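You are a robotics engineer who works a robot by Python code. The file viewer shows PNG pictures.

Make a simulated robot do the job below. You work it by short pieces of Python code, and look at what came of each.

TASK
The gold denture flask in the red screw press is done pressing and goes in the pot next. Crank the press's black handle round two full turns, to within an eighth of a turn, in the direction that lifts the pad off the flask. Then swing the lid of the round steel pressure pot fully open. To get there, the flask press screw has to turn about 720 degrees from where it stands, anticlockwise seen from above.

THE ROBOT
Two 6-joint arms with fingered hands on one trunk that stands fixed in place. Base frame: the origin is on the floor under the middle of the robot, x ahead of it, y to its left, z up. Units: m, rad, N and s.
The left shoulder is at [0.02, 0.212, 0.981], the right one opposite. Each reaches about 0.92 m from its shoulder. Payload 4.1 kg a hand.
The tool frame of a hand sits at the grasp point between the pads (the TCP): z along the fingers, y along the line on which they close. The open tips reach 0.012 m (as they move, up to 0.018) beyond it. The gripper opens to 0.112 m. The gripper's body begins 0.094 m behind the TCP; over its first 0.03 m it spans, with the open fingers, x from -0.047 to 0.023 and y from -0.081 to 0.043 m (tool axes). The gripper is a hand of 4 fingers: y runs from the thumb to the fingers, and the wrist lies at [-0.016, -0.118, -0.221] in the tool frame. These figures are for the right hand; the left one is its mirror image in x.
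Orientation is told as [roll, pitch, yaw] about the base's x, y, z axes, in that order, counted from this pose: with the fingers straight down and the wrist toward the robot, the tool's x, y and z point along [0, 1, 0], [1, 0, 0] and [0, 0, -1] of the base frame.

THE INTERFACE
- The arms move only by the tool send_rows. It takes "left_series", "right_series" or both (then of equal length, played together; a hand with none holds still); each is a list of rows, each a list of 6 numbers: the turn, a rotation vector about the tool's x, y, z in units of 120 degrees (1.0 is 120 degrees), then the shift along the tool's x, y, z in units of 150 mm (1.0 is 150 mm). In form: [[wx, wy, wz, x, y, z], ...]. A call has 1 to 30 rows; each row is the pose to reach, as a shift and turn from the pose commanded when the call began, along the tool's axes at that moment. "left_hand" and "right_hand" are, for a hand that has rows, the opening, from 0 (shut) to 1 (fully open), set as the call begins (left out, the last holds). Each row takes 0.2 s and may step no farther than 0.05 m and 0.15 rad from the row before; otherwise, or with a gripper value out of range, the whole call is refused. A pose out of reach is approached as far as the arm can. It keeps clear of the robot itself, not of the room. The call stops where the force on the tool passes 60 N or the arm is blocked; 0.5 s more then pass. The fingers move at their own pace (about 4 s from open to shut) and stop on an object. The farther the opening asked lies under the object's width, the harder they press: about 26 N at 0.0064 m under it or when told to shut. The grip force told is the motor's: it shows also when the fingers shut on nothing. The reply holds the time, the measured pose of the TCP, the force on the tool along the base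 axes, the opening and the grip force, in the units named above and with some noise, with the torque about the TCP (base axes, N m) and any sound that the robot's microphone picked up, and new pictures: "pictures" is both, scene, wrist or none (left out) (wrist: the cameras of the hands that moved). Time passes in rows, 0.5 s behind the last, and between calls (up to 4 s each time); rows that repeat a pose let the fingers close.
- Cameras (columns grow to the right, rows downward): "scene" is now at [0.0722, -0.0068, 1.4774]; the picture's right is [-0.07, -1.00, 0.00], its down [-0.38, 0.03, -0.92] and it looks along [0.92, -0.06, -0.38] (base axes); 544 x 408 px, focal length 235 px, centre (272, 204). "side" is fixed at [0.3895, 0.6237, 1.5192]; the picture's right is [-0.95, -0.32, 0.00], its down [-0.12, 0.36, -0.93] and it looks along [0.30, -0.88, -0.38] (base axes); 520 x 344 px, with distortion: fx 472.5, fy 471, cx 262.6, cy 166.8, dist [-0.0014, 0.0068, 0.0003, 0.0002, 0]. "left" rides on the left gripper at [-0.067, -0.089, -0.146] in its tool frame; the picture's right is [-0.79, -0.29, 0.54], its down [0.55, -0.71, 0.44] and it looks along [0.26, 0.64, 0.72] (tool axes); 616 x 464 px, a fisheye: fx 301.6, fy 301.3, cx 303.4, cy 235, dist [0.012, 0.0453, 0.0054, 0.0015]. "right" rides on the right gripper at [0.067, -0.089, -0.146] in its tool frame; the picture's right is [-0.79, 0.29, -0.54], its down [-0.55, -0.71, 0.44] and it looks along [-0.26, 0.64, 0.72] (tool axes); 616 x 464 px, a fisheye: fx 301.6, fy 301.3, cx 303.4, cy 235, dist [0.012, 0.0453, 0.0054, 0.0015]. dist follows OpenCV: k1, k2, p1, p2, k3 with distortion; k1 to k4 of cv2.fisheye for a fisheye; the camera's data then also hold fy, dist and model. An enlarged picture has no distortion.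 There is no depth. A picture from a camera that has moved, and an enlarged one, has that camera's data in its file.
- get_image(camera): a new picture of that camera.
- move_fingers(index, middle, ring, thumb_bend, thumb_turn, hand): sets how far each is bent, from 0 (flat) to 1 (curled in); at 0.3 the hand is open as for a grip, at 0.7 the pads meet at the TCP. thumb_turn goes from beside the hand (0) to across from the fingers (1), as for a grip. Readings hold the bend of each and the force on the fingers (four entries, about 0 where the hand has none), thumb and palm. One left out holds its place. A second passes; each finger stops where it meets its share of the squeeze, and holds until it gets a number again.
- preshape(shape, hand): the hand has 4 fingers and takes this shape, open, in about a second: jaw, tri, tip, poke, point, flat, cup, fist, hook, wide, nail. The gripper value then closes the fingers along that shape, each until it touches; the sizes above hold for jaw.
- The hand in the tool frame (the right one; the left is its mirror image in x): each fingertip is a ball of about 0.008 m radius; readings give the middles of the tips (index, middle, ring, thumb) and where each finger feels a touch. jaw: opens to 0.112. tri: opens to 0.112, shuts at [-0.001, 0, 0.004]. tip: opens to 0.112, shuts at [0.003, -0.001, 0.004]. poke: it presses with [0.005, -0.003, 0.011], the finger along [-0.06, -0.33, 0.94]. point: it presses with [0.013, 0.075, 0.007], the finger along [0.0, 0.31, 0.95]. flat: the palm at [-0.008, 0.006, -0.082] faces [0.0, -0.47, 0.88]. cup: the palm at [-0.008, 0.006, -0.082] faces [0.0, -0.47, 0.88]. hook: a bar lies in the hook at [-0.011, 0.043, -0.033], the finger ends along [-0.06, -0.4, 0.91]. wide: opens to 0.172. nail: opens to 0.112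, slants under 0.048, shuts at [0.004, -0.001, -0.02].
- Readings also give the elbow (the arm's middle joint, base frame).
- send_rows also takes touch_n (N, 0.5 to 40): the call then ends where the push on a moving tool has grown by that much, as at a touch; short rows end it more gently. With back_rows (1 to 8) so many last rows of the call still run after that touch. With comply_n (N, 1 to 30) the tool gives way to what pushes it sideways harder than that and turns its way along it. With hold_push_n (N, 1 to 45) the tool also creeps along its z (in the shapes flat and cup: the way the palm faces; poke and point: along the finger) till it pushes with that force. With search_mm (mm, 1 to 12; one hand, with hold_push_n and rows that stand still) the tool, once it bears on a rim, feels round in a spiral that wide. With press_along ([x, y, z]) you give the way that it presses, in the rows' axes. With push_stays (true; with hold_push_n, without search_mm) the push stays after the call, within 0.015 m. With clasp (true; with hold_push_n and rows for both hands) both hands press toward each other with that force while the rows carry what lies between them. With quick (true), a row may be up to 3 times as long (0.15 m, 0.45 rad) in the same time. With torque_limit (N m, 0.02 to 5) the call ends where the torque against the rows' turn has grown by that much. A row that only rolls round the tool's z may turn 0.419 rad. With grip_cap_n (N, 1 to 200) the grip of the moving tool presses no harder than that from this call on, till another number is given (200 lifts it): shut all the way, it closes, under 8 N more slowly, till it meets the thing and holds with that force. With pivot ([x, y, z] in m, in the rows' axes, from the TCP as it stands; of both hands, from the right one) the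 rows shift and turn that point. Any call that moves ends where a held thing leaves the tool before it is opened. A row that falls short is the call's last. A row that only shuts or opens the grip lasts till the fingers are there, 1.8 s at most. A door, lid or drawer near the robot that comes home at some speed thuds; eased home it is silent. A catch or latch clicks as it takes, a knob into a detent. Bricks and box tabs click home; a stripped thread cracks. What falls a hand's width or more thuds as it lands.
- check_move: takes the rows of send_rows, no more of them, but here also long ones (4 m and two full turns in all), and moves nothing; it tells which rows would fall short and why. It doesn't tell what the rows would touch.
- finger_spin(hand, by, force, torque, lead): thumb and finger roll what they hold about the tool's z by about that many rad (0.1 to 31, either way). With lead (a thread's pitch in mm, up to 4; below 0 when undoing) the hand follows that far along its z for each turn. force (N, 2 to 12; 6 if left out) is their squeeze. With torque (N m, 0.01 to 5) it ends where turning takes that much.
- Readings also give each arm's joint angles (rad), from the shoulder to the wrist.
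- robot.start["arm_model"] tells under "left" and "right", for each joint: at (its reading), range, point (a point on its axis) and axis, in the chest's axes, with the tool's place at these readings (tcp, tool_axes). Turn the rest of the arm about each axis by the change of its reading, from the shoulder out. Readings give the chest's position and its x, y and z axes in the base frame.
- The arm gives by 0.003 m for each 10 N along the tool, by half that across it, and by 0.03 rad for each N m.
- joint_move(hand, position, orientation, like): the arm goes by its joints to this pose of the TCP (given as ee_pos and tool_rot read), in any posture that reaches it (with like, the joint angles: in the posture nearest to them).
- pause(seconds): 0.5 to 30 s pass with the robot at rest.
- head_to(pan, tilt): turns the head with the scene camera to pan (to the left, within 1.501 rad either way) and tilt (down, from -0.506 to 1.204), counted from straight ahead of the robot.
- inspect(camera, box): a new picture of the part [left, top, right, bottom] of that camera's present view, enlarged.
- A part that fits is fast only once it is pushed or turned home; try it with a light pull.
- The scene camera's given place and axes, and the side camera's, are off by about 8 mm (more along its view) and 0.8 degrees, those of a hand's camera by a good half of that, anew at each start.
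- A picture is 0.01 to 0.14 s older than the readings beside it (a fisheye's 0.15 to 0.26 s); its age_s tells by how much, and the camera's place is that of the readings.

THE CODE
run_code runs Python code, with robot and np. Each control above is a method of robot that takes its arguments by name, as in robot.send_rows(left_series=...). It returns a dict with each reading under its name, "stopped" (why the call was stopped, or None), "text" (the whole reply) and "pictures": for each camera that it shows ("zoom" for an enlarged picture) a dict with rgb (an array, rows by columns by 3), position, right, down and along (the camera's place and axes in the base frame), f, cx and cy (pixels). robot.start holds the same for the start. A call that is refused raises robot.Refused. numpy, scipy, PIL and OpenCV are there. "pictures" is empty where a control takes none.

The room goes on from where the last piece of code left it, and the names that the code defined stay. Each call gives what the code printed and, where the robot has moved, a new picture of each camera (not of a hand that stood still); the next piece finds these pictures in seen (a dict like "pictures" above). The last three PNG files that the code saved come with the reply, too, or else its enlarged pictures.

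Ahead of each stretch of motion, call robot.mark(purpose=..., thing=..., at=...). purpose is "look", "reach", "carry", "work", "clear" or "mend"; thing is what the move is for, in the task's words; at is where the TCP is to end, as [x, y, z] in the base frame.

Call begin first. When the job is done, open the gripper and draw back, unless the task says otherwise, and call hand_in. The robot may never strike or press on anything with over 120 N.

Request:
begin()

```text
The code runs in /workdir/runs/start0.
time_s: 0.0
left_ee_pos: [0.3583, 0.1588, 1.2484]
left_tool_rot: [0.001, 0.0, -0.057]
left_contact_force: [0.0, 0.8, -0.8]
left_torque: [-0.02, 0.01, 0.01]
left_gripper_width: 0.1116
left_grip_force: 0.0
left_shape: jaw
left_bend: [0.3, 0.3, 0.3, 0.3, 0.97]
left_finger forces: [0.0, 0.1, 0.0, 0.1, 0.1, 0.0]
left_fingertips: [[-0.0126, 0.0618, 0.0042], [0.0107, 0.0644, 0.004], [0.0345, 0.0644, 0.0004], [-0.0002, -0.0641, 0.0023]]
left_joint angles: [-0.887, -0.07, 0.0, 1.637, -0.681, 1.379, 0.778]
left_elbow: [0.0283, 0.3329, 1.3359]
right_ee_pos: [0.3357, -0.2061, 1.3114]
right_tool_rot: [0.001, -0.001, -0.058]
right_contact_force: [-0.7, 0.2, 0.1]
right_torque: [0.03, 0.0, -0.01]
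right_gripper_width: 0.1117
right_grip_force: 0.1
right_shape: jaw
right_bend: [0.3, 0.3, 0.3, 0.3, 0.97]
right_finger forces: [0.0, 0.1, 0.0, 0.1, 0.0, 0.1]
right_fingertips: [[0.0117, 0.0626, 0.0036], [-0.011, 0.0639, 0.0039], [-0.0344, 0.0639, 0.0], [0.0005, -0.0644, 0.0015]]
right_joint angles: [-0.934, -0.063, 0.0, 1.381, -0.731, 1.646, 0.749]
right_elbow: [0.0276, -0.3283, 1.3371]
chest position: [0.0001, -0.0004, 0.9807]
chest axes: [[1.0, 0.0, 0.0], [0.0, 1.0, 0.0], [0.0, 0.0, 1.0]]
head pan, tilt: [-0.066, 0.393]
at 0 s; pictures: scene, right, left, side
```

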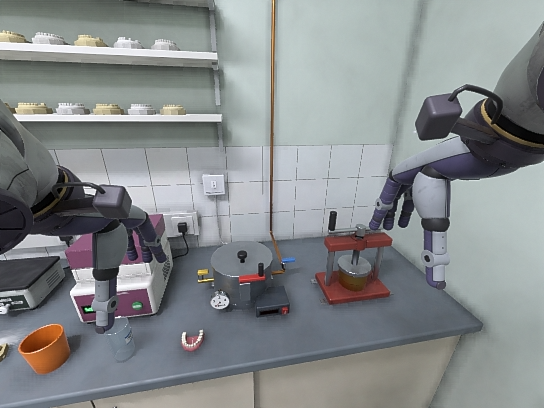

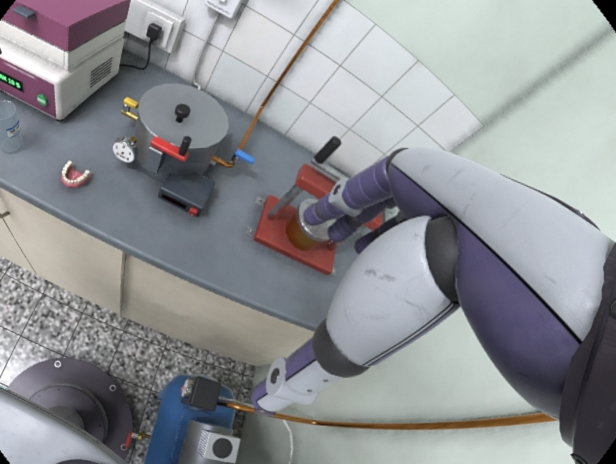

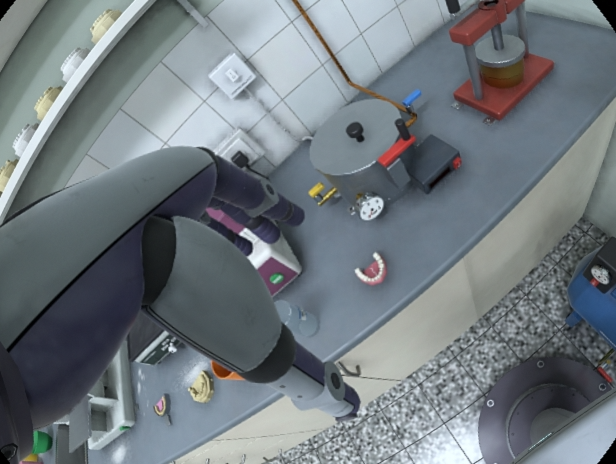

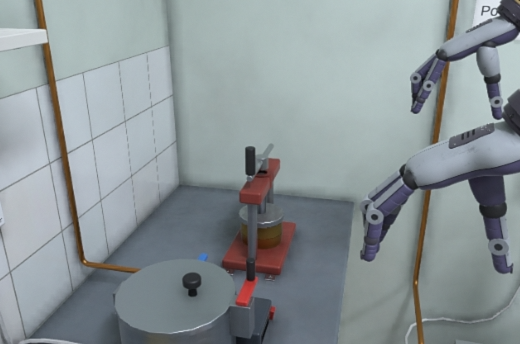

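```python
import numpy as np, cv2, json
from PIL import Image
print(robot.start.keys())
print(robot.start['arm_model'])
for k,v in robot.start['pictures'].items():
    print(k,{a:b for a,b in v.items() if a!='rgb'})
z1=robot.inspect(camera='scene',box=[305,195,405,310])
z2=robot.inspect(camera='scene',box=[190,225,305,325])
z3=robot.inspect(camera='side',box=[200,130,320,290])
print({a:b for a,b in z1['pictures']['zoom'].items() if a!='rgb'}, z1['pictures']['zoom']['rgb'].shape)
```

```text
dict_keys(['stopped', 'text', 'time_s', 'left_ee_pos', 'left_tool_rot', 'left_contact_force', 'left_torque', 'left_gripper_width', 'left_grip_force', 'left_shape', 'left_bend', 'left_finger forces', 'left_fingertips', 'left_joint angles', 'left_elbow', 'right_ee_pos', 'right_tool_rot', 'right_contact_force', 'right_torque', 'right_gripper_width', 'right_grip_force', 'right_shape', 'right_bend', 'right_finger forces', 'right_fingertips', 'right_joint angles', 'right_elbow', 'chest position', 'chest axes', 'head pan, tilt', 'pictures', 'arm_model'])
{'left': {'at': [-0.88733, -0.06999, 0.0, 1.63799, -0.68103, 1.37916, 0.77877], 'range': [[-2.25147, 2.25147], [-1.46608, 2.05949], [0.0, 0.0], [0.03491, 2.56563], [-2.86234, 2.86234], [-2.00713, 2.00713], [-3.00197, 3.00197]], 'point': [[0.02, 0.1566, -0.1514], [0.02, 0.2119, 0.0], [0.0151, 0.2558, 0.1026], [0.0265, 0.3327, 0.3539], [0.0832, 0.2798, 0.4121], [0.2414, 0.1834, 0.4898], [0.2834, 0.1809, 0.4339]], 'axis': [[0.0, 0.3429, 0.9394], [0.7754, 0.5932, -0.2166], [0.0, 0.0, 0.0], [0.7754, 0.5932, -0.2166], [-0.6315, 0.7274, -0.2684], [0.6013, 0.678, 0.4227], [-0.6008, 0.035, 0.7986]], 'slides': [False, False, False, False, False, False, False], 'tcp': [0.3584, 0.16, 0.2685], 'tool_axes': [[0.0581, 0.9983, 0.0], [0.9983, -0.0581, 0.0001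], [0.0001, 0.0, -1.0]]}, 'right': {'at': [-0.93375, -0.06213, 0.0, 1.38038, -0.73042, 1.64532, 0.74822], 'range': [[-2.25147, 2.25147], [-1.46608, 2.05949], [0.0, 0.0], [0.03491, 2.56563], [-2.86234, 2.86234], [-2.00713, 2.00713], [-3.00197, 3.00197]], 'point': [[0.02, -0.1566, -0.1514], [0.02, -0.2119, 0.0], [0.0159, -0.2554, 0.1028], [0.0278, -0.3301, 0.3547], [0.0742, -0.291, 0.4303], [0.2154, -0.2156, 0.5517], [0.2576, -0.2179, 0.4959]], 'axis': [[0.0, 0.3429, -0.9394], [-0.8038, 0.5588, 0.204], [0.0, 0.0, 0.0], [-0.8038, 0.5588, 0.204], [0.576, 0.6455, 0.5015], [-0.4996, 0.7636, -0.409], [0.6023, -0.0332, -0.7976]], 'slides': [False, False, False, False, False, False, False], 'tcp': [0.3348, -0.2055, 0.3306], 'tool_axes': [[0.0574, 0.9984, 0.0018], [0.9984, -0.0574, 0.0017], [0.0018, 0.0017, -1.0]]}}
scene {'position': array([ 0.0722, -0.0068,  1.4774]), 'right': array([-0.0669, -0.9978,  0.    ]), 'down': array([-0.3812,  0.0255, -0.9241]), 'along': array([ 0.9221, -0.0618, -0.3821]), 'f': 235.4, 'cx': 272.0, 'cy': 204.0, 'age_s': 0.116}
right {'position': array([ 0.2494, -0.1338,  1.4568]), 'right': array([ 0.2401, -0.8081,  0.5379]), 'down': array([-0.7397, -0.5111, -0.4377]), 'along': array([ 0.6286, -0.2928, -0.7205]), 'f': 301.6, 'cx': 303.4, 'cy': 235.0, 'fy': 301.3, 'dist': array([0.012 , 0.0453, 0.0054, 0.0015]), 'model': 'fisheye', 'age_s': 0.168}
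left {'position': array([0.2651, 0.0983, 1.3965]), 'right': array([-0.3324, -0.7739, -0.539 ]), 'down': array([-0.678 ,  0.5933, -0.4338]), 'along': array([ 0.6556,  0.2214, -0.7219]), 'f': 301.6, 'cx': 303.4, 'cy': 235.0, 'fy': 301.3, 'dist': array([0.012 , 0.0453, 0.0054, 0.0015]), 'model': 'fisheye', 'age_s': 0.221}
side {'position': array([0.3895, 0.6237, 1.5192]), 'right': array([-0.9462, -0.3237,  0.    ]), 'down': array([-0.1218,  0.3561, -0.9265]), 'along': array([ 0.2999, -0.8766, -0.3764]), 'f': 472.5, 'cx': 262.6, 'cy': 166.8, 'fy': 471.0, 'dist': array([-0.0014,  0.0068,  0.0003,  0.0002,  0.    ]), 'model': 'radial', 'age_s': 0.119}
{'position': array([ 0.0722, -0.0068,  1.4774]), 'right': array([-0.0669, -0.9978,  0.    ]), 'down': array([-0.3812,  0.0255, -0.9241]), 'along': array([ 0.9221, -0.0618, -0.3821]), 'f': 835.0, 'cx': -22.5, 'cy': 31.9, 'age_s': 0.116} (408, 544, 3)
at 0 s; pictures: 002_zoom.png, 003_zoom.png, 004_zoom.png
```

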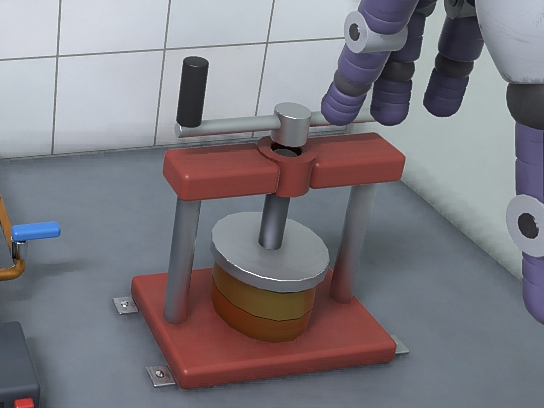

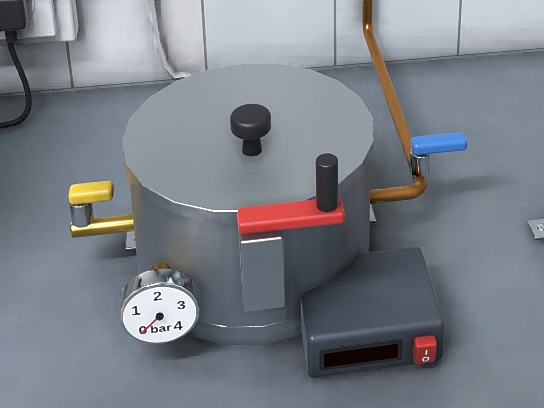

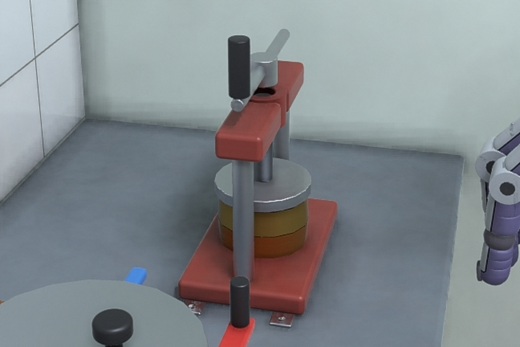

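```python
Z={}
def insp(name,cam,box):
    r=robot.inspect(camera=cam,box=box); Z[name]=r['pictures']['zoom']; return Z[name]
Z['s_press']=z1['pictures']['zoom'];Z['s_pot']=z2['pictures']['zoom'];Z['d_press']=z3['pictures']['zoom']
insp('d_pot','side',[100,230,290,344])
insp('l_pot','left',[295,80,475,235])
insp('r_pot','right',[105,70,265,225])
```

```text
at 0 s; pictures: 005_zoom.png, 006_zoom.png, 007_zoom.png
```

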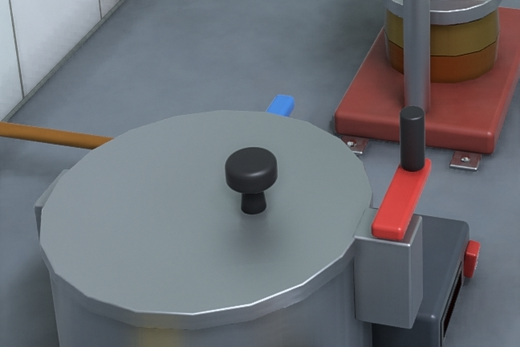

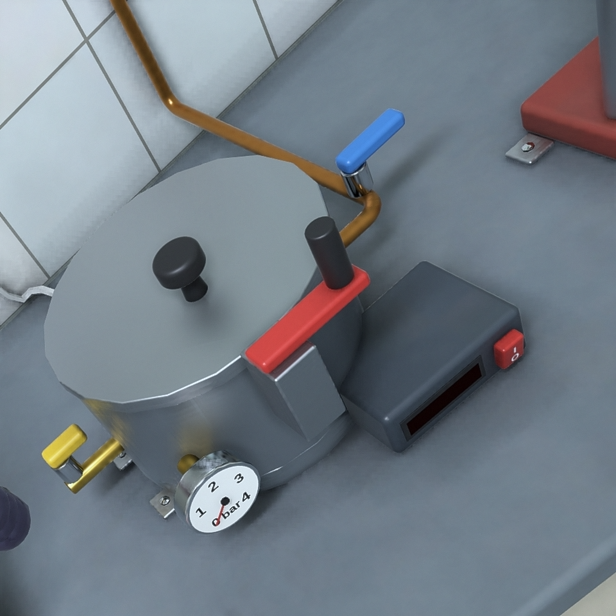

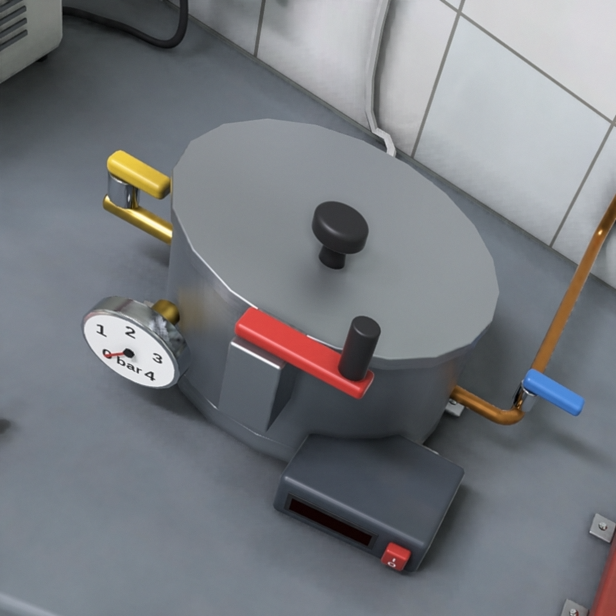

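```python
insp('d_hinge','side',[95,265,165,335])
insp('l_press','left',[425,0,570,130])
insp('r_press','right',[240,125,395,280])
```

```text
at 0 s; pictures: 008_zoom.png, 009_zoom.png, 010_zoom.png
```

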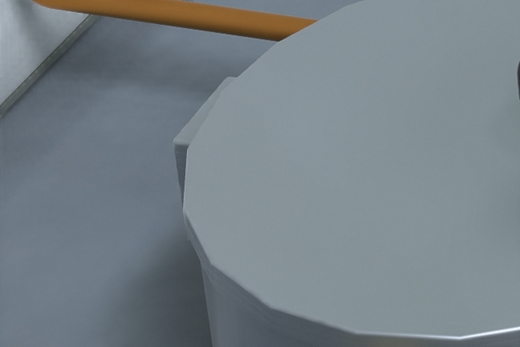

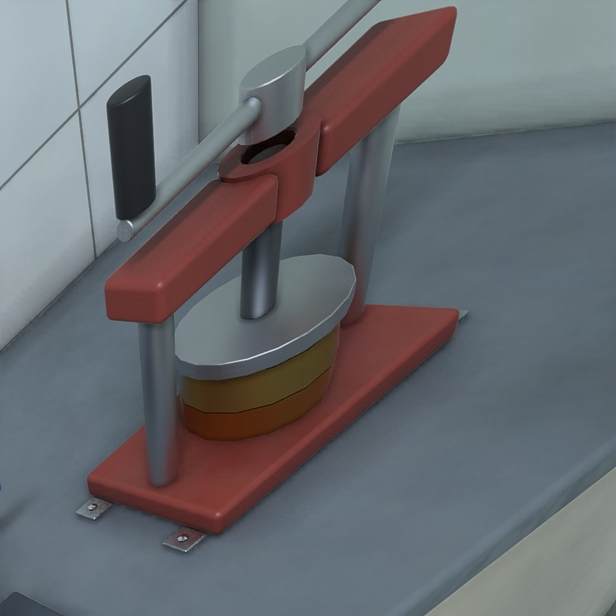

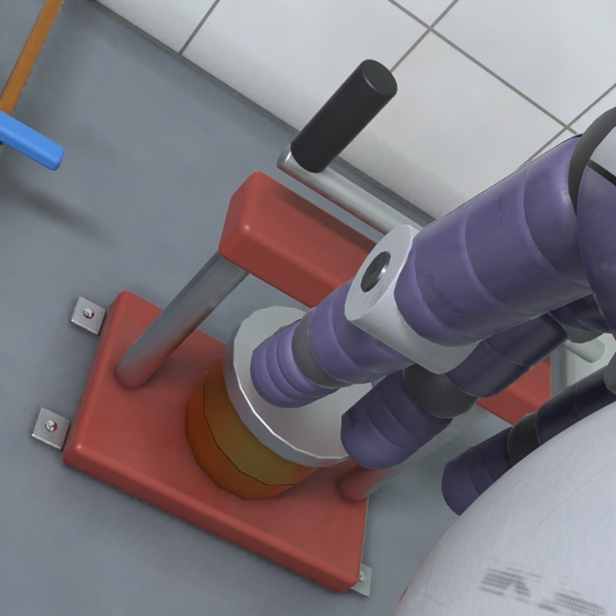

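```python
from scipy.optimize import least_squares
from scipy.spatial.transform import Rotation as Rot
obs={
's_press':{'htop':(196,61),'hub':(292.5,109),'A':(124.5,304),'B':(160,374)},
'd_press':{'htop':(238.5,39),'hub':(264,57),'A':(193,306),'B':(282,316),'barend':(237,105),'latch':(240,281),'knob':(112,320)},
'l_press':{'htop':(129,90),'hub':(273,66),'A':(93,507),'B':(183,538),'barend':(125,231)},
'r_press':{'htop':(379,77),'A':(88,313),'B':(51,426)},
's_pot':{'knob':(250.5,117),'latch':(327,160),'gauge':(159.5,316.5)},
'd_pot':{'knob':(251,162),'latch':(413,112),'A':(352,144),'B':(466,158)},
'l_pot':{'knob':(178,256),'latch':(320,227),'gauge':(225,501),'A':(528,147)},
'r_pot':{'knob':(341,220),'latch':(366,328),'gauge':(128,353),'A':(602,526)},
}
cams='sdlr'
corr={c:np.zeros(6) for c in cams}
def camRT(p,c=None):
    R=np.array([p['right'],p['down'],p['along']]).T
    U,S,Vt=np.linalg.svd(R);R=U@Vt
    t=np.array(p['position'],float)
    if c is not None:
        t=t+R@c[3:]; R=R@Rot.from_rotvec(c[:3]).as_matrix()
    return R,t
def proj(p,X,c=None):
    R,t=camRT(p,c); q=(np.atleast_2d(X)-t)@R
    if p.get('model')=='fisheye':
        r=np.hypot(q[:,0],q[:,1]);th=np.arctan2(r,q[:,2]);k=p['dist']
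        td=th*(1+k[0]*th**2+k[1]*th**4+k[2]*th**6+k[3]*th**8)
        return np.c_[p['cx']+p['f']*td*q[:,0]/r,p['cy']+p['fy']*td*q[:,1]/r].squeeze()
    return np.c_[p['cx']+p['f']*q[:,0]/q[:,2],p['cy']+p.get('fy',p['f'])*q[:,1]/q[:,2]].squeeze()
def ray(p,uv,c=None):
    R,t=camRT(p,c); d=R@np.array([(uv[0]-p['cx'])/p['f'],(uv[1]-p['cy'])/p.get('fy',p['f']),1]); return t,d/np.linalg.norm(d)
def tri(lst,usec=True):
    A=np.zeros((3,3));b=np.zeros(3);rs=[]
    for n,uv in lst:
        t,d=ray(Z[n],uv,corr[n[0]] if usec else None);M=np.eye(3)-np.outer(d,d);A+=M;b+=M@t;rs.append((t,M))
    X=np.linalg.solve(A,b);return X,[round(1000*np.linalg.norm(M@(X-t)),1) for t,M in rs]
def BA(obs,known={}):
    names=sorted({k for o in obs.values() for k in o if k not in known})
    X0={k:tri([(n,o[k]) for n,o in obs.items() if k in o],False)[0] for k in names}
    def res(x):
        cc={c:x[6*i:6*i+6] for i,c in enumerate(cams)};P={k:x[24+3*i:27+3*i] for i,k in enumerate(names)};P.update(known)
        r=[]
        for n,o in obs.items():
            for k,uv in o.items(): r+=list((proj(Z[n],P[k],cc[n[0]])-uv)/(1.0 if k not in known else 3.0))
        for c in cams:
            s=1 if c in 'sd' else .55
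            r+=list(cc[c][:3]/(s*np.radians(.5)))+list(cc[c][3:]/(s*np.array([.005,.005,.008])))
        return np.array(r)
    s=least_squares(res,np.r_[np.zeros(24),np.concatenate([X0[k] for k in names])])
    cov=np.linalg.inv(s.jac.T@s.jac)
    for i,c in enumerate(cams): corr[c]=s.x[6*i:6*i+6]; print(c,np.degrees(corr[c][:3]).round(2),(1000*corr[c][3:]).round(1))
    P={k:s.x[24+3*i:27+3*i] for i,k in enumerate(names)}
    for i,k in enumerate(names): print(k,X0[k].round(4),P[k].round(4),(1000*np.sqrt(np.diag(cov))[24+3*i:27+3*i]).round(1))
    print('rms',np.sqrt(np.mean(s.fun**2)),abs(s.fun).max())
    return P
for n in Z: print(n,Z[n]['rgb'].shape,Z[n]['f'],Z[n]['cx'],Z[n]['cy'],Z[n].get('fy'),Z[n]['along'])
P=BA(obs)
```

```text
s_press (408, 544, 3) 835.0 -22.5 31.9 None [ 0.9221 -0.0618 -0.3821]
s_pot (408, 544, 3) 960.2 372.0 -85.7 None [ 0.9221 -0.0618 -0.3821]
d_press (347, 520, 3) 1020.7 265.5 79.7 None [ 0.2999 -0.8766 -0.3764]
d_pot (347, 520, 3) 1292.9 444.9 -142.9 None [ 0.2999 -0.8766 -0.3764]
l_pot (616, 616, 3) 853.2 25.7 574.4 None [ 0.6556  0.2214 -0.7219]
r_pot (616, 616, 3) 866.1 726.9 624.9 None [ 0.6286 -0.2928 -0.7205]
d_hinge (347, 520, 3) 2332.8 914.6 -486.2 None [ 0.2999 -0.8766 -0.3764]
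l_press (616, 616, 3) 633.6 -280.5 824.4 None [ 0.6556  0.2214 -0.7219]
r_press (616, 616, 3) 1120.9 249.2 441.0 None [ 0.6286 -0.2928 -0.7205]
s [ 0.12  0.73 -0.41] [ 3.5 -5.1  4.9]
d [ 0.34 -0.11 -0.04] [ 2.3  2.3 -0.5]
l [-0.04 -0.36 -0.09] [-0.   1.7  2.6]
r [-0.26 -0.14  0.25] [ 0.7 -0.4 -1.2]
A [ 0.7602 -0.2217  0.8874] [ 0.7616 -0.2237  0.8881] [7.2 4.3 7.7]
B [ 0.6622 -0.2295  0.8883] [ 0.6639 -0.2336  0.8895] [6.1 4.2 7.5]
barend [ 0.7195 -0.2513  1.1151] [ 0.7143 -0.2407  1.121 ] [6.5 4.3 5. ]
gauge [0.6226 0.1007 0.9387] [0.6242 0.097  0.941 ] [5.4 2.7 6.7]
htop [ 0.712  -0.2454  1.1866] [ 0.7153 -0.2501  1.1871] [6.3 3.9 4.2]
hub [ 0.7161 -0.3378  1.1338] [ 0.7238 -0.3481  1.1332] [7.  5.5 5.1]
knob [0.7159 0.0341 1.0472] [0.7172 0.0306 1.0482] [5.7 2.6 5.1]
latch [ 0.6313 -0.023   1.0661] [ 0.6324 -0.0262  1.0673] [4.8 2.5 4.8]
rms 0.5139847915108661 1.5518406993812732
at 0 s; pictures: none, as the robot has not moved
```

```python
AM=robot.start['arm_model'];CH=np.array(robot.start['chest position'])
R0=np.array([[0,1,0],[1,0,0],[0,0,-1.]])
def rpy2R(r): return Rot.from_euler('xyz',r).as_matrix()@R0
def R2rpy(R): return Rot.from_matrix(R@R0.T).as_euler('xyz')
def pose(r,h): return np.array(r[h+'_ee_pos']),rpy2R(r[h+'_tool_rot'])
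def fk(h,q,full=False):
    m=AM[h];R=np.eye(3);t=np.zeros(3);pts=[]
    for i in range(7):
        a=np.array(m['axis'][i]);p=np.array(m['point'][i]);pts.append(R@p+t+CH)
        if np.linalg.norm(a)<.5: continue
        Ri=Rot.from_rotvec(a/np.linalg.norm(a)*(q[i]-m['at'][i])).as_matrix()
        t=t+R@(p-Ri@p);R=R@Ri
    T=np.array(m['tool_axes']).T
    out=(R@np.array(m['tcp'])+t+CH,R@T)
    return out+(pts,) if full else out
idx=[0,1,3,4,5,6]
def ik(h,p,R,q0):
    rg=np.array(AM[h]['range'])[idx]
    def f(x):
        q=np.zeros(7);q[idx]=x;pp,RR=fk(h,q)
        return np.r_[pp-p,.2*Rot.from_matrix(RR@R.T).as_rotvec()]
    s=least_squares(f,np.clip(np.array(q0)[idx],rg[:,0]+1e-4,rg[:,1]-1e-4),bounds=(rg[:,0],rg[:,1]))
    q=np.zeros(7);q[idx]=s.x;return q,np.linalg.norm(s.fun)
def sideR(psi,t,h='right',roll=0):
    psi,t=np.radians([psi,t]);z=np.array([np.cos(t)*np.cos(psi),np.cos(t)*np.sin(psi),-np.sin(t)])
    y=np.array([np.sin(psi),-np.cos(psi),0])*(1 if h=='right' else -1)
    return np.c_[np.cross(y,z),y,z]@Rot.from_rotvec([0,0,np.radians(roll)]).as_matrix()
np.set_printoptions(precision=4,suppress=True,linewidth=160)
C=np.array([.724,-.348])
for psi,t in [(5,20),(19,25),(19,20),(32,20),(40,20),(45,15)]:
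    q=np.array(AM['right']['at']);Q=[];E=[]
    for a in np.radians(np.arange(95,456,20)):
        q,e=ik('right',np.r_[C+.1*np.array([np.cos(a),np.sin(a)]),1.176],sideR(psi,t),q);Q.append(q);E.append(e)
    Q=np.array(Q);print(psi,t,'err',round(max(E),4),'\n min',Q.min(0),'\n max',Q.max(0),'\n step',abs(np.diff(Q,axis=0)).max(0))
insp('d_lh','side',[350,110,520,290]);insp('d_rh','side',[395,15,520,130]);insp('s_rh','scene',[355,185,465,300])
```

```text
5 20 err 0.0433 
 min [-0.3068  0.1947  0.      1.0891 -1.8322  0.5817  2.994 ] 
 max [ 0.1022  0.7759  0.      1.8707 -1.6599  0.979   3.002 ] 
 step [0.0869 0.1008 0.     0.1328 0.0365 0.0786 0.008 ]
19 25 err 0.0215 
 min [-0.1935  0.1383  0.      1.0647 -1.9819  0.2436  2.5749] 
 max [ 0.2322  0.7222  0.      1.9287 -1.5289  0.6698  3.002 ] 
 step [0.0918 0.0987 0.     0.1519 0.1886 0.0876 0.18  ]
19 20 err 0.0371 
 min [-0.19    0.1353  0.      1.16   -1.9471  0.2202  3.0019] 
 max [ 0.2347  0.6957  0.      1.9152 -1.7944  0.6478  3.002 ] 
 step [0.0907 0.0978 0.     0.1287 0.0335 0.0867 0.    ]
32 20 err 0.0341 
 min [-0.0671  0.1235  0.      1.0337 -2.0243 -0.0268  0.5878] 
 max [0.23   0.6981 0.     1.8802 0.4232 0.3218 3.002 ] 
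 step [0.0882 0.1    0.     0.2277 2.4476 0.092  2.4142]
40 20 err 0.0245 
 min [ 0.0002  0.1583  0.      0.5397 -2.0189 -0.0332 -1.8534] 
 max [0.2655 0.8209 0.     1.6936 2.8392 0.4796 3.002 ] 
 step [0.1015 0.1136 0.     0.3232 1.6969 0.2552 1.6761]
45 15 err 0.004 
 min [-0.0724  0.1936  0.      0.3605 -0.0827 -0.0422 -0.3198] 
 max [0.3585 0.8901 0.     1.56   1.3309 0.5973 1.1372] 
 step [0.0842 0.1189 0.     0.28   0.5557 0.1828 0.5718]
at 0 s; pictures: 011_zoom.png, 012_zoom.png, 013_zoom.png
```

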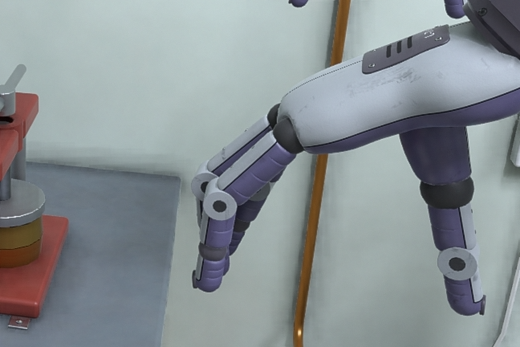

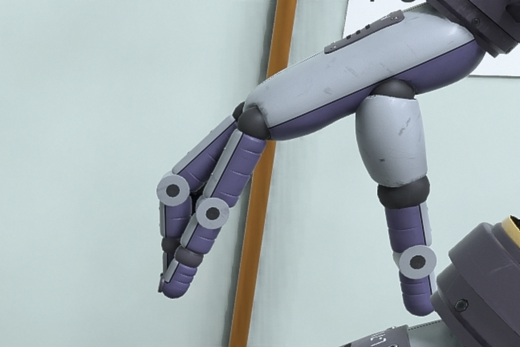

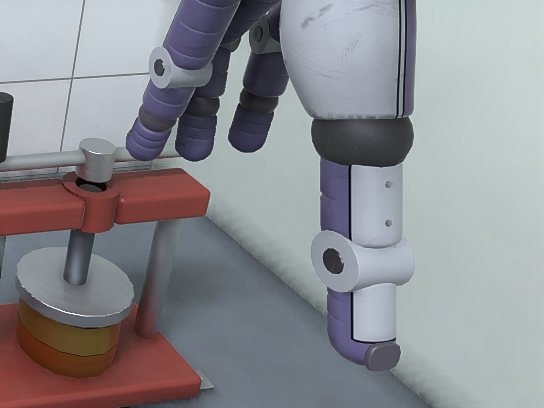

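```python
def jac(h,q):
    p,R=fk(h,q);J=[]
    for i in idx:
        d=np.array(q,float);d[i]+=1e-5;pp,RR=fk(h,d);J.append(np.r_[(pp-p),.25*Rot.from_matrix(RR@R.T).as_rotvec()]/1e-5)
    return np.array(J).T
def smin(h,q): return np.linalg.svd(jac(h,q))[1][-1]
def circ(psi,t,roll,q0):
    q=np.array(q0);Q=[];E=[];S=[]
    for a in np.radians(np.arange(95,456,45)):
        q,e=ik('right',np.r_[C+.103*np.array([np.cos(a),np.sin(a)]),1.18],sideR(psi,t,roll=roll),q);Q.append(q);E.append(e);S.append(smin('right',q))
    Q=np.array(Q);print(psi,t,roll,'err',round(max(E),4),'smin',round(min(S),3),Q.min(0)[idx].round(2),Q.max(0)[idx].round(2))
qa=[0,.4,0,1.5,-1.6,.7,2.6];qb=[0,.4,0,1.2,1.4,-.6,0]
for psi in (-5,8,20):
    for t in (30,38,45): circ(psi,t,0,qa)
print()
for psi in (-5,8,20):
    for t in (15,25): circ(psi,t,0,qb)
```

```text
-5 30 0 err 0.0146 smin 0.0 [-0.37  0.27  0.44 -1.72  0.86  2.41] [-0.    1.06  1.81 -1.38  1.21  3.  ]
-5 38 0 err 0.026 smin 0.0 [-0.39  0.3   0.43 -1.52  0.97  2.18] [-0.05  1.06  1.74 -1.24  1.27  2.9 ]
-5 45 0 err 0.0415 smin 0.0 [-0.41  0.34  0.43 -1.37  1.07  2.1 ] [-0.08  1.04  1.6  -1.19  1.37  2.69]
8 30 0 err 0.0087 smin 0.025 [-0.3   0.18  0.75 -1.85  0.57  2.39] [ 0.09  0.88  1.91 -1.34  0.94  3.  ]
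8 38 0 err 0.0124 smin 0.0 [-0.33  0.2   0.42 -1.58  0.7   1.91] [ 0.02  1.    1.83 -1.04  1.01  2.81]
8 45 0 err 0.0283 smin 0.0 [-0.36  0.25  0.42 -1.39  0.83  1.84] [-0.02  1.    1.69 -1.03  1.18  2.58]
20 30 0 err 0.0041 smin 0.023 [-0.2   0.12  0.86 -1.95  0.29  2.09] [ 0.2   0.79  1.93 -1.12  0.67  3.  ]
20 38 0 err 0.0073 smin 0.0 [-0.27  0.15  0.4  -1.59  0.45  1.58] [ 0.08  0.96  1.85 -0.77  0.84  2.7 ]
20 45 0 err 0.0225 smin 0.0 [-0.31  0.19  0.4  -1.36  0.62  1.55] [ 0.03  0.96  1.72 -0.81  1.02  2.42]

-5 15 0 err 0.0 smin 0.032 [-0.37  0.3   0.36  1.32 -1.18 -0.69] [ 0.01  0.97  1.61  1.72 -0.76  0.  ]
-5 25 0 err 0.0102 smin 0.001 [-0.36  0.3   0.03  1.56 -1.19 -1.11] [ 0.03  1.08  1.47  2.   -0.83 -0.33]
8 15 0 err 0.0 smin 0.036 [-0.3   0.2   0.64  1.24 -0.89 -0.74] [ 0.12  0.81  1.69  1.83 -0.44 -0.  ]
8 25 0 err 0.0 smin 0.029 [-0.29  0.2   0.35  1.58 -0.91 -1.22] [ 0.15  0.9   1.55  2.18 -0.53 -0.41]
20 15 0 err 0.0 smin 0.011 [-0.22  0.15  0.73  1.13 -0.6  -1.33] [ 0.31  0.75  1.71  2.41 -0.07  0.02]
20 25 0 err 0.0 smin 0.023 [-0.19  0.15  0.52  1.65 -0.63 -1.66] [ 0.3   0.81  1.57  2.63 -0.22 -0.56]
at 0 s; pictures: none, as the robot has not moved
```

```python
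print(sideR(10,30,roll=-15))
for psi in (0,8,16):
    for t in (25,30,35):
        for roll in (-12,-20): circ(psi,t,roll,qa)
# project the fingertips to check calibration
for n,h in (('d_lh','left'),('d_rh','right'),('s_rh','right'),('r_press','right')):
    p,R=pose(robot.start,h);tips=p+np.array(robot.start[h+'_fingertips'])@R.T
    print(n,proj(Z[n],tips).round(1).tolist(),proj(Z[n],tips,corr[n[0]]).round(1).tolist())
```

```text
[[ 0.4307  0.2952  0.8529]
 [ 0.3388 -0.9288  0.1504]
 [ 0.8365  0.2241 -0.5   ]]
0 25 -12 err 0.0276 smin 0.048 [-0.31  0.21  1.02 -2.03  0.67  2.81] [ 0.11  0.82  1.93 -1.83  1.08  3.  ]
0 25 -20 err 0.0283 smin 0.055 [-0.27  0.2   1.11 -2.17  0.64  2.86] [ 0.14  0.79  1.97 -1.98  1.06  3.  ]
0 30 -12 err 0.0114 smin 0.037 [-0.3   0.21  0.88 -2.    0.67  2.56] [ 0.09  0.86  1.94 -1.63  1.07  3.  ]
0 30 -20 err 0.0121 smin 0.046 [-0.27  0.19  1.02 -2.16  0.62  2.63] [ 0.14  0.81  1.98 -1.82  1.05  3.  ]
0 35 -12 err 0.0 smin 0.013 [-0.33  0.21  0.59 -1.88  0.7   2.21] [ 0.06  0.97  1.93 -1.4   1.07  2.95]
0 35 -20 err 0.0 smin 0.034 [-0.3   0.19  0.87 -2.08  0.63  2.36] [ 0.1   0.86  1.97 -1.61  1.03  2.95]
8 25 -12 err 0.0279 smin 0.042 [-0.25  0.16  1.12 -2.1   0.47  2.86] [ 0.17  0.75  1.95 -1.91  0.9   3.  ]
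8 25 -20 err 0.0315 smin 0.042 [-0.22  0.15  1.17 -2.24  0.44  2.95] [ 0.2   0.73  1.97 -2.07  0.88  3.  ]
8 30 -12 err 0.0117 smin 0.037 [-0.25  0.16  1.01 -2.1   0.47  2.57] [ 0.17  0.78  1.96 -1.68  0.9   3.  ]
8 30 -20 err 0.0153 smin 0.038 [-0.21  0.15  1.1  -2.26  0.42  2.67] [ 0.21  0.75  1.98 -1.9   0.87  3.  ]
8 35 -12 err 0.0 smin 0.029 [-0.27  0.16  0.83 -1.98  0.51  2.26] [ 0.12  0.84  1.95 -1.43  0.9   2.94]
8 35 -20 err 0.0 smin 0.033 [-0.23  0.15  0.98 -2.24  0.42  2.37] [ 0.18  0.78  1.99 -1.64  0.86  2.99]
16 25 -12 err 0.0296 smin 0.025 [-0.18  0.13  1.15 -2.16  0.25  2.89] [ 0.24  0.71  1.94 -2.    0.71  3.  ]
16 25 -20 err 0.0363 smin 0.024 [-0.15  0.12  1.16 -2.29  0.22  3.  ] [ 0.26  0.7   1.94 -2.15  0.69  3.  ]
16 30 -12 err 0.0137 smin 0.025 [-0.18  0.13  1.06 -2.18  0.25  2.53] [ 0.25  0.73  1.95 -1.68  0.71  3.  ]
16 30 -20 err 0.0207 smin 0.022 [-0.14  0.12  1.13 -2.33  0.2   2.7 ] [ 0.27  0.71  1.95 -1.97  0.68  3.  ]
16 35 -12 err 0.0 smin 0.024 [-0.21  0.13  0.9  -2.1   0.32  2.1 ] [ 0.21  0.79  1.95 -1.33  0.72  2.96]
16 35 -20 err 0.0054 smin 0.021 [-0.16  0.12  1.03 -2.36  0.21  2.27] [ 0.26  0.74  1.95 -1.61  0.67  3.  ]
d_lh [[221.3, 245.0], [209.6, 263.4], [202.1, 279.3], [458.5, 299.4]] [[219.0, 246.7], [207.2, 264.9], [199.6, 280.6], [456.2, 300.9]]
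d_rh [[168.7, 284.3], [170.3, 275.0], [175.2, 259.3], [415.1, 299.1]] [[167.0, 289.0], [168.8, 279.9], [173.7, 264.3], [413.4, 303.8]]
s_rh [[155.8, 127.6], [204.3, 126.8], [257.4, 118.9], [365.1, 305.0]] [[139.8, 143.7], [188.4, 143.1], [241.5, 135.5], [347.8, 329.9]]
r_press [[288.4, 377.1], [377.1, 437.2], [475.9, 492.0], [98.7, 1105.6]] [[287.2, 374.2], [375.9, 433.6], [474.4, 487.7], [100.5, 1097.0]]
at 0 s; pictures: none, as the robot has not moved
```

```python
insp('s_h','scene',[320,203,372,242]);insp('d_h','side',[222,138,298,188]);insp('r_h','right',[300,128,356,184])
```

```text
at 0 s; pictures: 014_zoom.png, 015_zoom.png, 016_zoom.png
```

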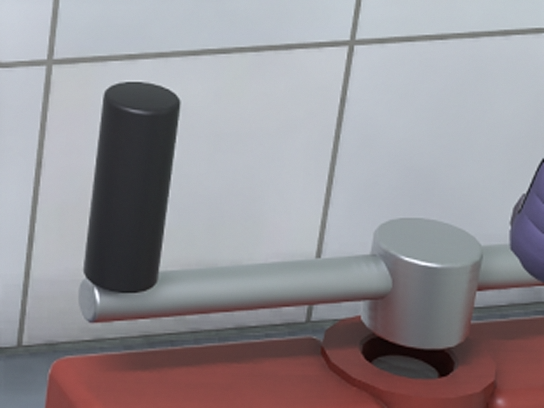

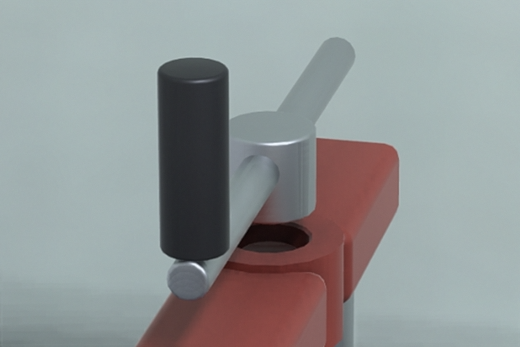

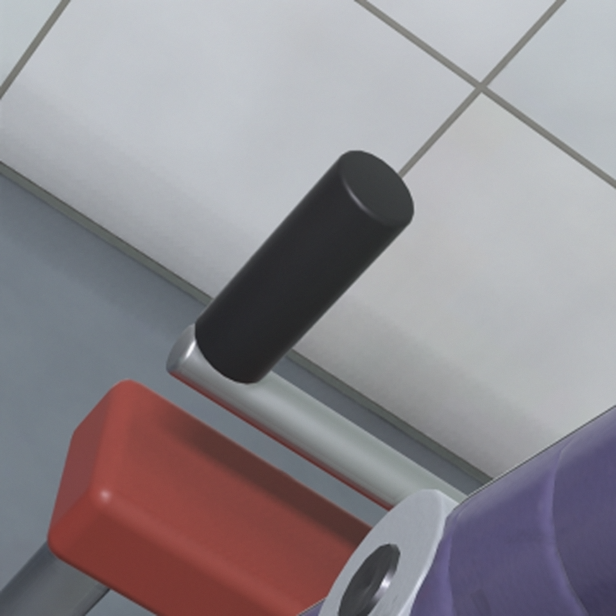

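```python
obs['s_h']={'htop':(142,98),'hub':(427.5,241),'barend':(88,301),'hbot':(121,273)}
obs['d_h']={'htop':(193,69),'hub':(272,128),'barend':(187,281),'hbot':(195,246)}
obs['r_h']={'htop':(376,189),'barend':(180,349),'hbot':(232,345)}
known={}
for h in ('left','right'):
    p,R=pose(robot.start,h);tips=p+np.array(robot.start[h+'_fingertips'])@R.T
    for n,t in zip('imrt',tips): known[h[0]+n]=t
obs['s_rh']={'ri':(144,143),'rm':(195,144),'rr':(247,136),'rt':(355,336)}
obs['d_rh']={'ri':(176,284),'rt':(419,301)}
obs['d_lh']={'lr':(208,278),'lt':(463,299)}
obs['r_press'].update({'ri':(285,372),'rm':(375,435)})
P=BA(obs,known)
print('radius',np.linalg.norm((P['htop']+P['hbot'])[:2]/2-P['hub'][:2]))
R_,t_=camRT(Z['d_h'],corr['d']);print('dia',70/Z['d_h']['f']*((P['htop']-t_)@R_[:,2]))
def onplane(n,uv,z,ax=2):
    t,d=ray(Z[n],uv,corr[n[0]]);return t+d*(z-t[ax])/d[ax]
Z['s_0']=robot.start['pictures']['scene'];Z['d_0']=robot.start['pictures']['side']
print('wall corner',onplane('d_0',(181,185),.885),onplane('d_0',(353,202),.885),onplane('s_0',(482,323),.885),onplane('s_0',(300,238),.885))
```

```text
s [-0.04  0.76 -0.39] [ 2.6 -6.4  7.6]
d [ 0.3  -0.15 -0.11] [-0.9  3.8 -0.1]
l [-0.06 -0.41 -0.04] [-0.   1.   5.8]
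r [-0.19 -0.22  0.28] [ 1.4 -0.2  0.8]
A [ 0.7602 -0.2217  0.8874] [ 0.7659 -0.224   0.8839] [3.5 2.3 3.6]
B [ 0.6622 -0.2295  0.8883] [ 0.6678 -0.234   0.8854] [2.9 2.1 3.4]
barend [ 0.7123 -0.2367  1.1195] [ 0.7191 -0.2419  1.1169] [2.6 1.6 2. ]
gauge [0.6226 0.1007 0.9387] [0.6269 0.0978 0.9385] [2.9 1.8 3.3]
hbot [ 0.7148 -0.244   1.1261] [ 0.7202 -0.2513  1.1255] [2.6 1.6 1.9]
htop [ 0.713  -0.2448  1.1855] [ 0.7201 -0.2513  1.1836] [2.5 1.5 1.7]
hub [ 0.717  -0.3365  1.1322] [ 0.7288 -0.35    1.1289] [2.9 2.3 2.1]
knob [0.7159 0.0341 1.0472] [0.721  0.0313 1.0452] [2.5 1.6 2.1]
latch [ 0.6313 -0.023   1.0661] [ 0.6361 -0.0259  1.0643] [2.  1.4 1.8]
rms 0.5608146074919599 1.8138924095124764
radius 0.09901904981105766
dia 0.02147879497203882
wall corner [ 1.104  -0.6243  0.885 ] [ 0.5516 -0.6822  0.885 ] [ 0.5491 -0.6872  0.885 ] [ 1.0722 -0.2308  0.885 ]
at 0 s; pictures: none, as the robot has not moved
```

```python
cmd={h:pose(robot.start,h) for h in ('left','right')}
def rows_of(h,poses):
    p0,Rr=cmd[h]
    return [list(np.r_[Rot.from_matrix(Rr.T@R).as_rotvec()/np.radians(120),Rr.T@(p-p0)/.15]) for p,R in poses]
def ease(n):
    s=np.arange(1,n+1)/n;return s*s*(3-2*s)
def slerp(Ra,Rb,s): return Ra@Rot.from_rotvec(s*Rot.from_matrix(Ra.T@Rb).as_rotvec()).as_matrix()
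def line(a,b,n): return [(a[0]+(b[0]-a[0])*s,slerp(a[1],b[1],s)) for s in ease(n)]
LOG=[]
def show(r,h):
    p,R=pose(r,h)
    print('t',r['time_s'],'stopped',r['stopped'],'\n pos',p,'err mm',(1000*(p-cmd[h][0])).round(1),'rot err',Rot.from_matrix(R@cmd[h][1].T).as_rotvec().round(3))
    for k in ('contact_force','torque','gripper_width','grip_force','bend','finger forces','fingertips','joint angles'): print(' ',k,r[h+'_'+k])
    for l in r['text'].split('\n'):
        if not l.startswith(('left_','right_','chest','head','time_s')) or 'touch' in l: print('  |',l)
def send(h,poses,hand=None,**kw):
    global last
    a={h+'_series':rows_of(h,poses)}
    if hand is not None: a[h+'_hand']=hand
    r=robot.send_rows(**a,**kw);last=r
    cmd[h]=poses[-1] if not r['stopped'] else pose(r,h)
    LOG.append((h,cmd[h],r));show(r,h);return r
def chk(h,poses,q0=None):
    print(robot.check_move(**{h+'_series':rows_of(h,poses)})['text'])
RG=sideR(5,36,roll=-17)
H=np.array([.7202,-.2513,1.162]);C=P['hub'][:2].copy()
OFF=RG@np.array([0,0,.008])
G=H+OFF;PRE=G-.075*RG[:,2]
path=line(cmd['right'],(PRE,RG),17)
q=np.array(AM['right']['at'])
for p,R in path:
    q,e=ik('right',p,R,q);print(p,q.round(2),round(e,4))
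for a in np.radians(np.arange(95,456,30)):
    q,e=ik('right',np.r_[C+.1*np.array([np.cos(a),np.sin(a)]),1.17]+OFF,RG,q);print(round(np.degrees(a)),q.round(2),round(e,4),round(smin('right',q),3))
chk('right',path+[(np.r_[C+.1*np.array([np.cos(a),np.sin(a)]),1.17]+OFF,RG) for a in np.radians(np.arange(95,456,30))])
```

```text
[ 0.339  -0.2066  1.3103] [-0.92 -0.06  0.    1.39 -0.73  1.63  0.76] 0.0
[ 0.3483 -0.208   1.3072] [-0.9  -0.07  0.    1.42 -0.75  1.59  0.79] 0.0
[ 0.3629 -0.2102  1.3023] [-0.87 -0.08  0.    1.46 -0.77  1.52  0.84] 0.0
[ 0.382  -0.2131  1.296 ] [-0.82 -0.08  0.    1.52 -0.8   1.43  0.92] 0.0
[ 0.4047 -0.2165  1.2884] [-0.77 -0.09  0.    1.58 -0.84  1.33  1.02] 0.0
[ 0.4301 -0.2204  1.28  ] [-0.71 -0.08  0.    1.65 -0.9   1.22  1.15] 0.0
[ 0.4577 -0.2245  1.2708] [-0.65 -0.07  0.    1.71 -0.98  1.11  1.31] 0.0
[ 0.4864 -0.2289  1.2612] [-0.58 -0.04  0.    1.78 -1.09  1.01  1.5 ] 0.0
[ 0.5155 -0.2333  1.2515] [-0.52 -0.01  0.    1.83 -1.22  0.93  1.72] 0.0
[ 0.5442 -0.2376  1.242 ] [-0.46  0.04  0.    1.86 -1.36  0.88  1.95] 0.0
[ 0.5718 -0.2418  1.2328] [-0.41  0.09  0.    1.87 -1.5   0.86  2.17] 0.0
[ 0.5972 -0.2456  1.2243] [-0.37  0.15  0.    1.86 -1.61  0.87  2.37] 0.0
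[ 0.6199 -0.249   1.2168] [-0.34  0.21  0.    1.84 -1.69  0.89  2.53] 0.0
[ 0.639  -0.2519  1.2105] [-0.33  0.27  0.    1.82 -1.75  0.92  2.65] 0.0
[ 0.6536 -0.2541  1.2056] [-0.31  0.31  0.    1.79 -1.78  0.94  2.74] 0.0
[ 0.6629 -0.2555  1.2025] [-0.31  0.34  0.    1.77 -1.79  0.96  2.79] 0.0
[ 0.6662 -0.256   1.2014] [-0.3   0.35  0.    1.76 -1.8   0.97  2.8 ] 0.0
95 [-0.25  0.53  0.    1.59 -1.84  0.92  2.82] 0.0 0.071
125 [-0.23  0.39  0.    1.81 -1.9   0.93  2.92] 0.0 0.075
155 [-0.16  0.27  0.    1.93 -1.98  0.88  2.96] 0.0 0.072
185 [-0.03  0.21  0.    1.94 -2.05  0.76  2.97] 0.0 0.064
215 [ 0.09  0.25  0.    1.84 -2.09  0.64  2.94] 0.0 0.056
245 [ 0.14  0.35  0.    1.65 -2.04  0.56  2.84] 0.0 0.049
275 [ 0.12  0.5   0.    1.4  -1.88  0.53  2.66] 0.0 0.043
305 [ 0.06  0.67  0.    1.13 -1.68  0.57  2.45] 0.0 0.038
335 [-0.02  0.82  0.    0.88 -1.52  0.65  2.28] 0.0 0.03
365 [-0.1   0.87  0.    0.84 -1.52  0.73  2.29] 0.0 0.03
395 [-0.17  0.8   0.    1.04 -1.65  0.8   2.48] 0.0 0.044
425 [-0.22  0.67  0.    1.32 -1.76  0.87  2.68] 0.0 0.06
455 [-0.25  0.53  0.    1.59 -1.84  0.92  2.82] 0.0 0.071
every row is in reach
right fingertips at the last pose, as now bent (base frame): [[0.751, -0.304, 1.187], [0.739, -0.312, 1.17], [0.724, -0.32, 1.154], [0.711, -0.189, 1.149]]
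at 0 s; pictures: scene, side
```

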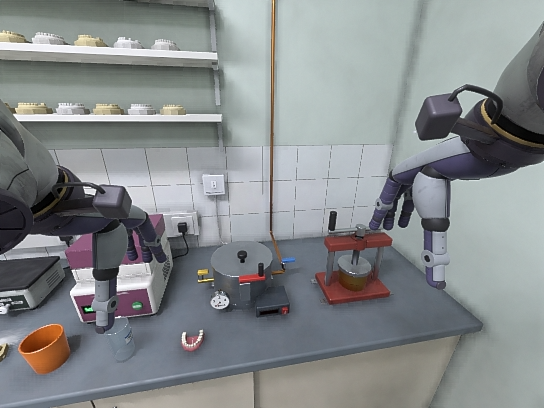

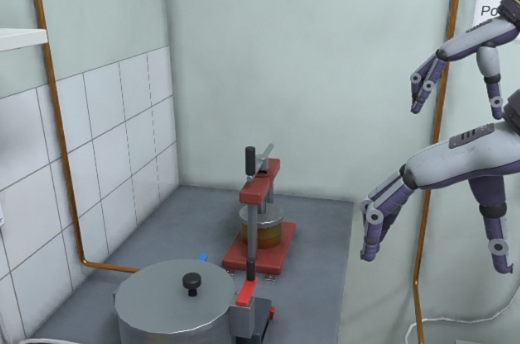

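```python
RG=sideR(5,37,roll=-17);OFF=RG@np.array([0,0,.008]);G=H+OFF;PRE=G-.06*RG[:,2]
path=line(cmd['right'],(PRE,RG),17)
c=robot.check_move(right_series=rows_of('right',path+[(np.r_[C+.105*np.array([np.cos(a),np.sin(a)]),1.175]+OFF,RG) for a in np.radians(np.arange(95,456,30))]))
print(c['text'])
assert 'every row' in c['text']
robot.mark(purpose='reach',thing="the press's black handle",at=list(G))
r=robot.preshape(shape='tri',hand='right')
r=send('right',path,hand=.6,pictures='both')
Z['r_1']=r['pictures']['right']
print(proj(Z['r_1'],np.array([P['htop'],P['hbot'],P['hub']]),corr['r']))
```

```text
every row is in reach
right fingertips at the last pose, as now bent (base frame): [[0.751, -0.299, 1.192], [0.739, -0.307, 1.174], [0.723, -0.315, 1.159], [0.71, -0.184, 1.154]]
t 4.8 stopped None 
 pos [ 0.6773 -0.2536  1.1937] err mm [-1.5  1.3  0.4] rot err [-0.001 -0.002 -0.   ]
  contact_force [-0.1, 0.4, 0.0]
  torque [0.0, -0.03, 0.02]
  gripper_width 0.0686
  grip_force 0.0
  bend [0.45, 0.46, 0.94, 0.46, 0.99]
  finger forces [0.1, 0.1, 0.1, 0.0, 0.0, 0.0]
  fingertips [[0.0103, 0.0431, 0.0052], [-0.0113, 0.041, 0.004], [-0.0267, -0.0217, -0.0448], [-0.0001, -0.0418, 0.0033]]
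  joint angles [-0.297, 0.389, 0.0, 1.721, -1.789, 0.96, 2.786]
  | right joints allow a turn about the tool's z of: [1.047, -0.873]
[[254.8179 293.2541]
 [277.4047 345.1532]
 [331.2945 270.0408]]
at 5 s; pictures: scene, right, side
```

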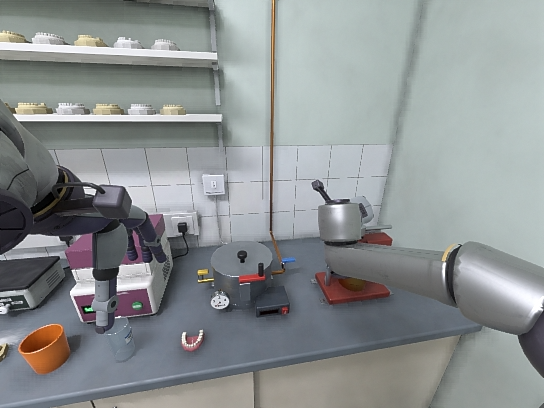

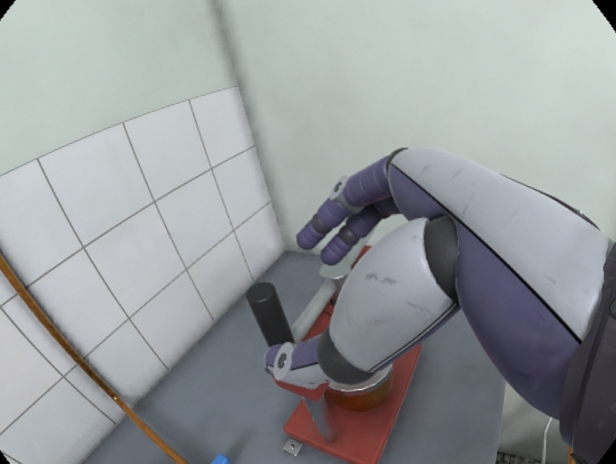

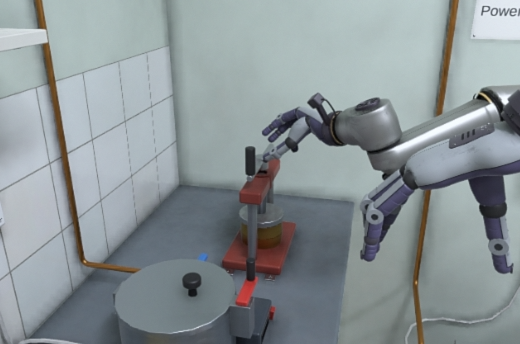

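```python
r1=robot.inspect(camera='right',box=[225,215,365,385]);Z['r_2']=r1['pictures']['zoom']
r2=robot.inspect(camera='side',box=[232,95,332,185]);Z['d_2']=r2['pictures']['zoom']
insp('r_3','right',[260,400,324,464])
print(r1.keys())
for n in ('r_2','r_3'): print(n,Z[n]['position'],proj(Z[n],np.array([P['htop'],P['hbot'],P['hub'],P['A']]),corr['r']))
p,R=pose(r,'right');tips=p+np.array(r['right_fingertips'])@R.T
print(proj(Z['d_2'],tips,corr['d']),proj(Z['r_2'],tips,corr['r']))
```

```text
dict_keys(['stopped', 'text', '3.29 times; it has an f, cx and cy of its own', 'pictures'])
r_2 [ 0.5746 -0.1588  1.3112] [[175.9767 263.3337]
 [249.6654 447.4978]
 [431.8333 183.6552]
 [287.1475 897.1336]]
r_3 [ 0.5746 -0.1588  1.3112] [[  82.3018 -778.7341]
 [ 224.1529 -424.2174]
 [ 574.8271 -932.1157]
 [ 296.3062  441.3338]]
[[198.7996 144.1439]
 [224.307  171.4449]
 [309.9431 207.6247]
 [204.9105 240.5523]] [[338.8898  80.7758]
 [420.5646 141.0076]
 [609.0675 408.7511]
 [242.8932 509.3063]]
at 5 s; pictures: 023_zoom.png, 024_zoom.png, 025_zoom.png
```

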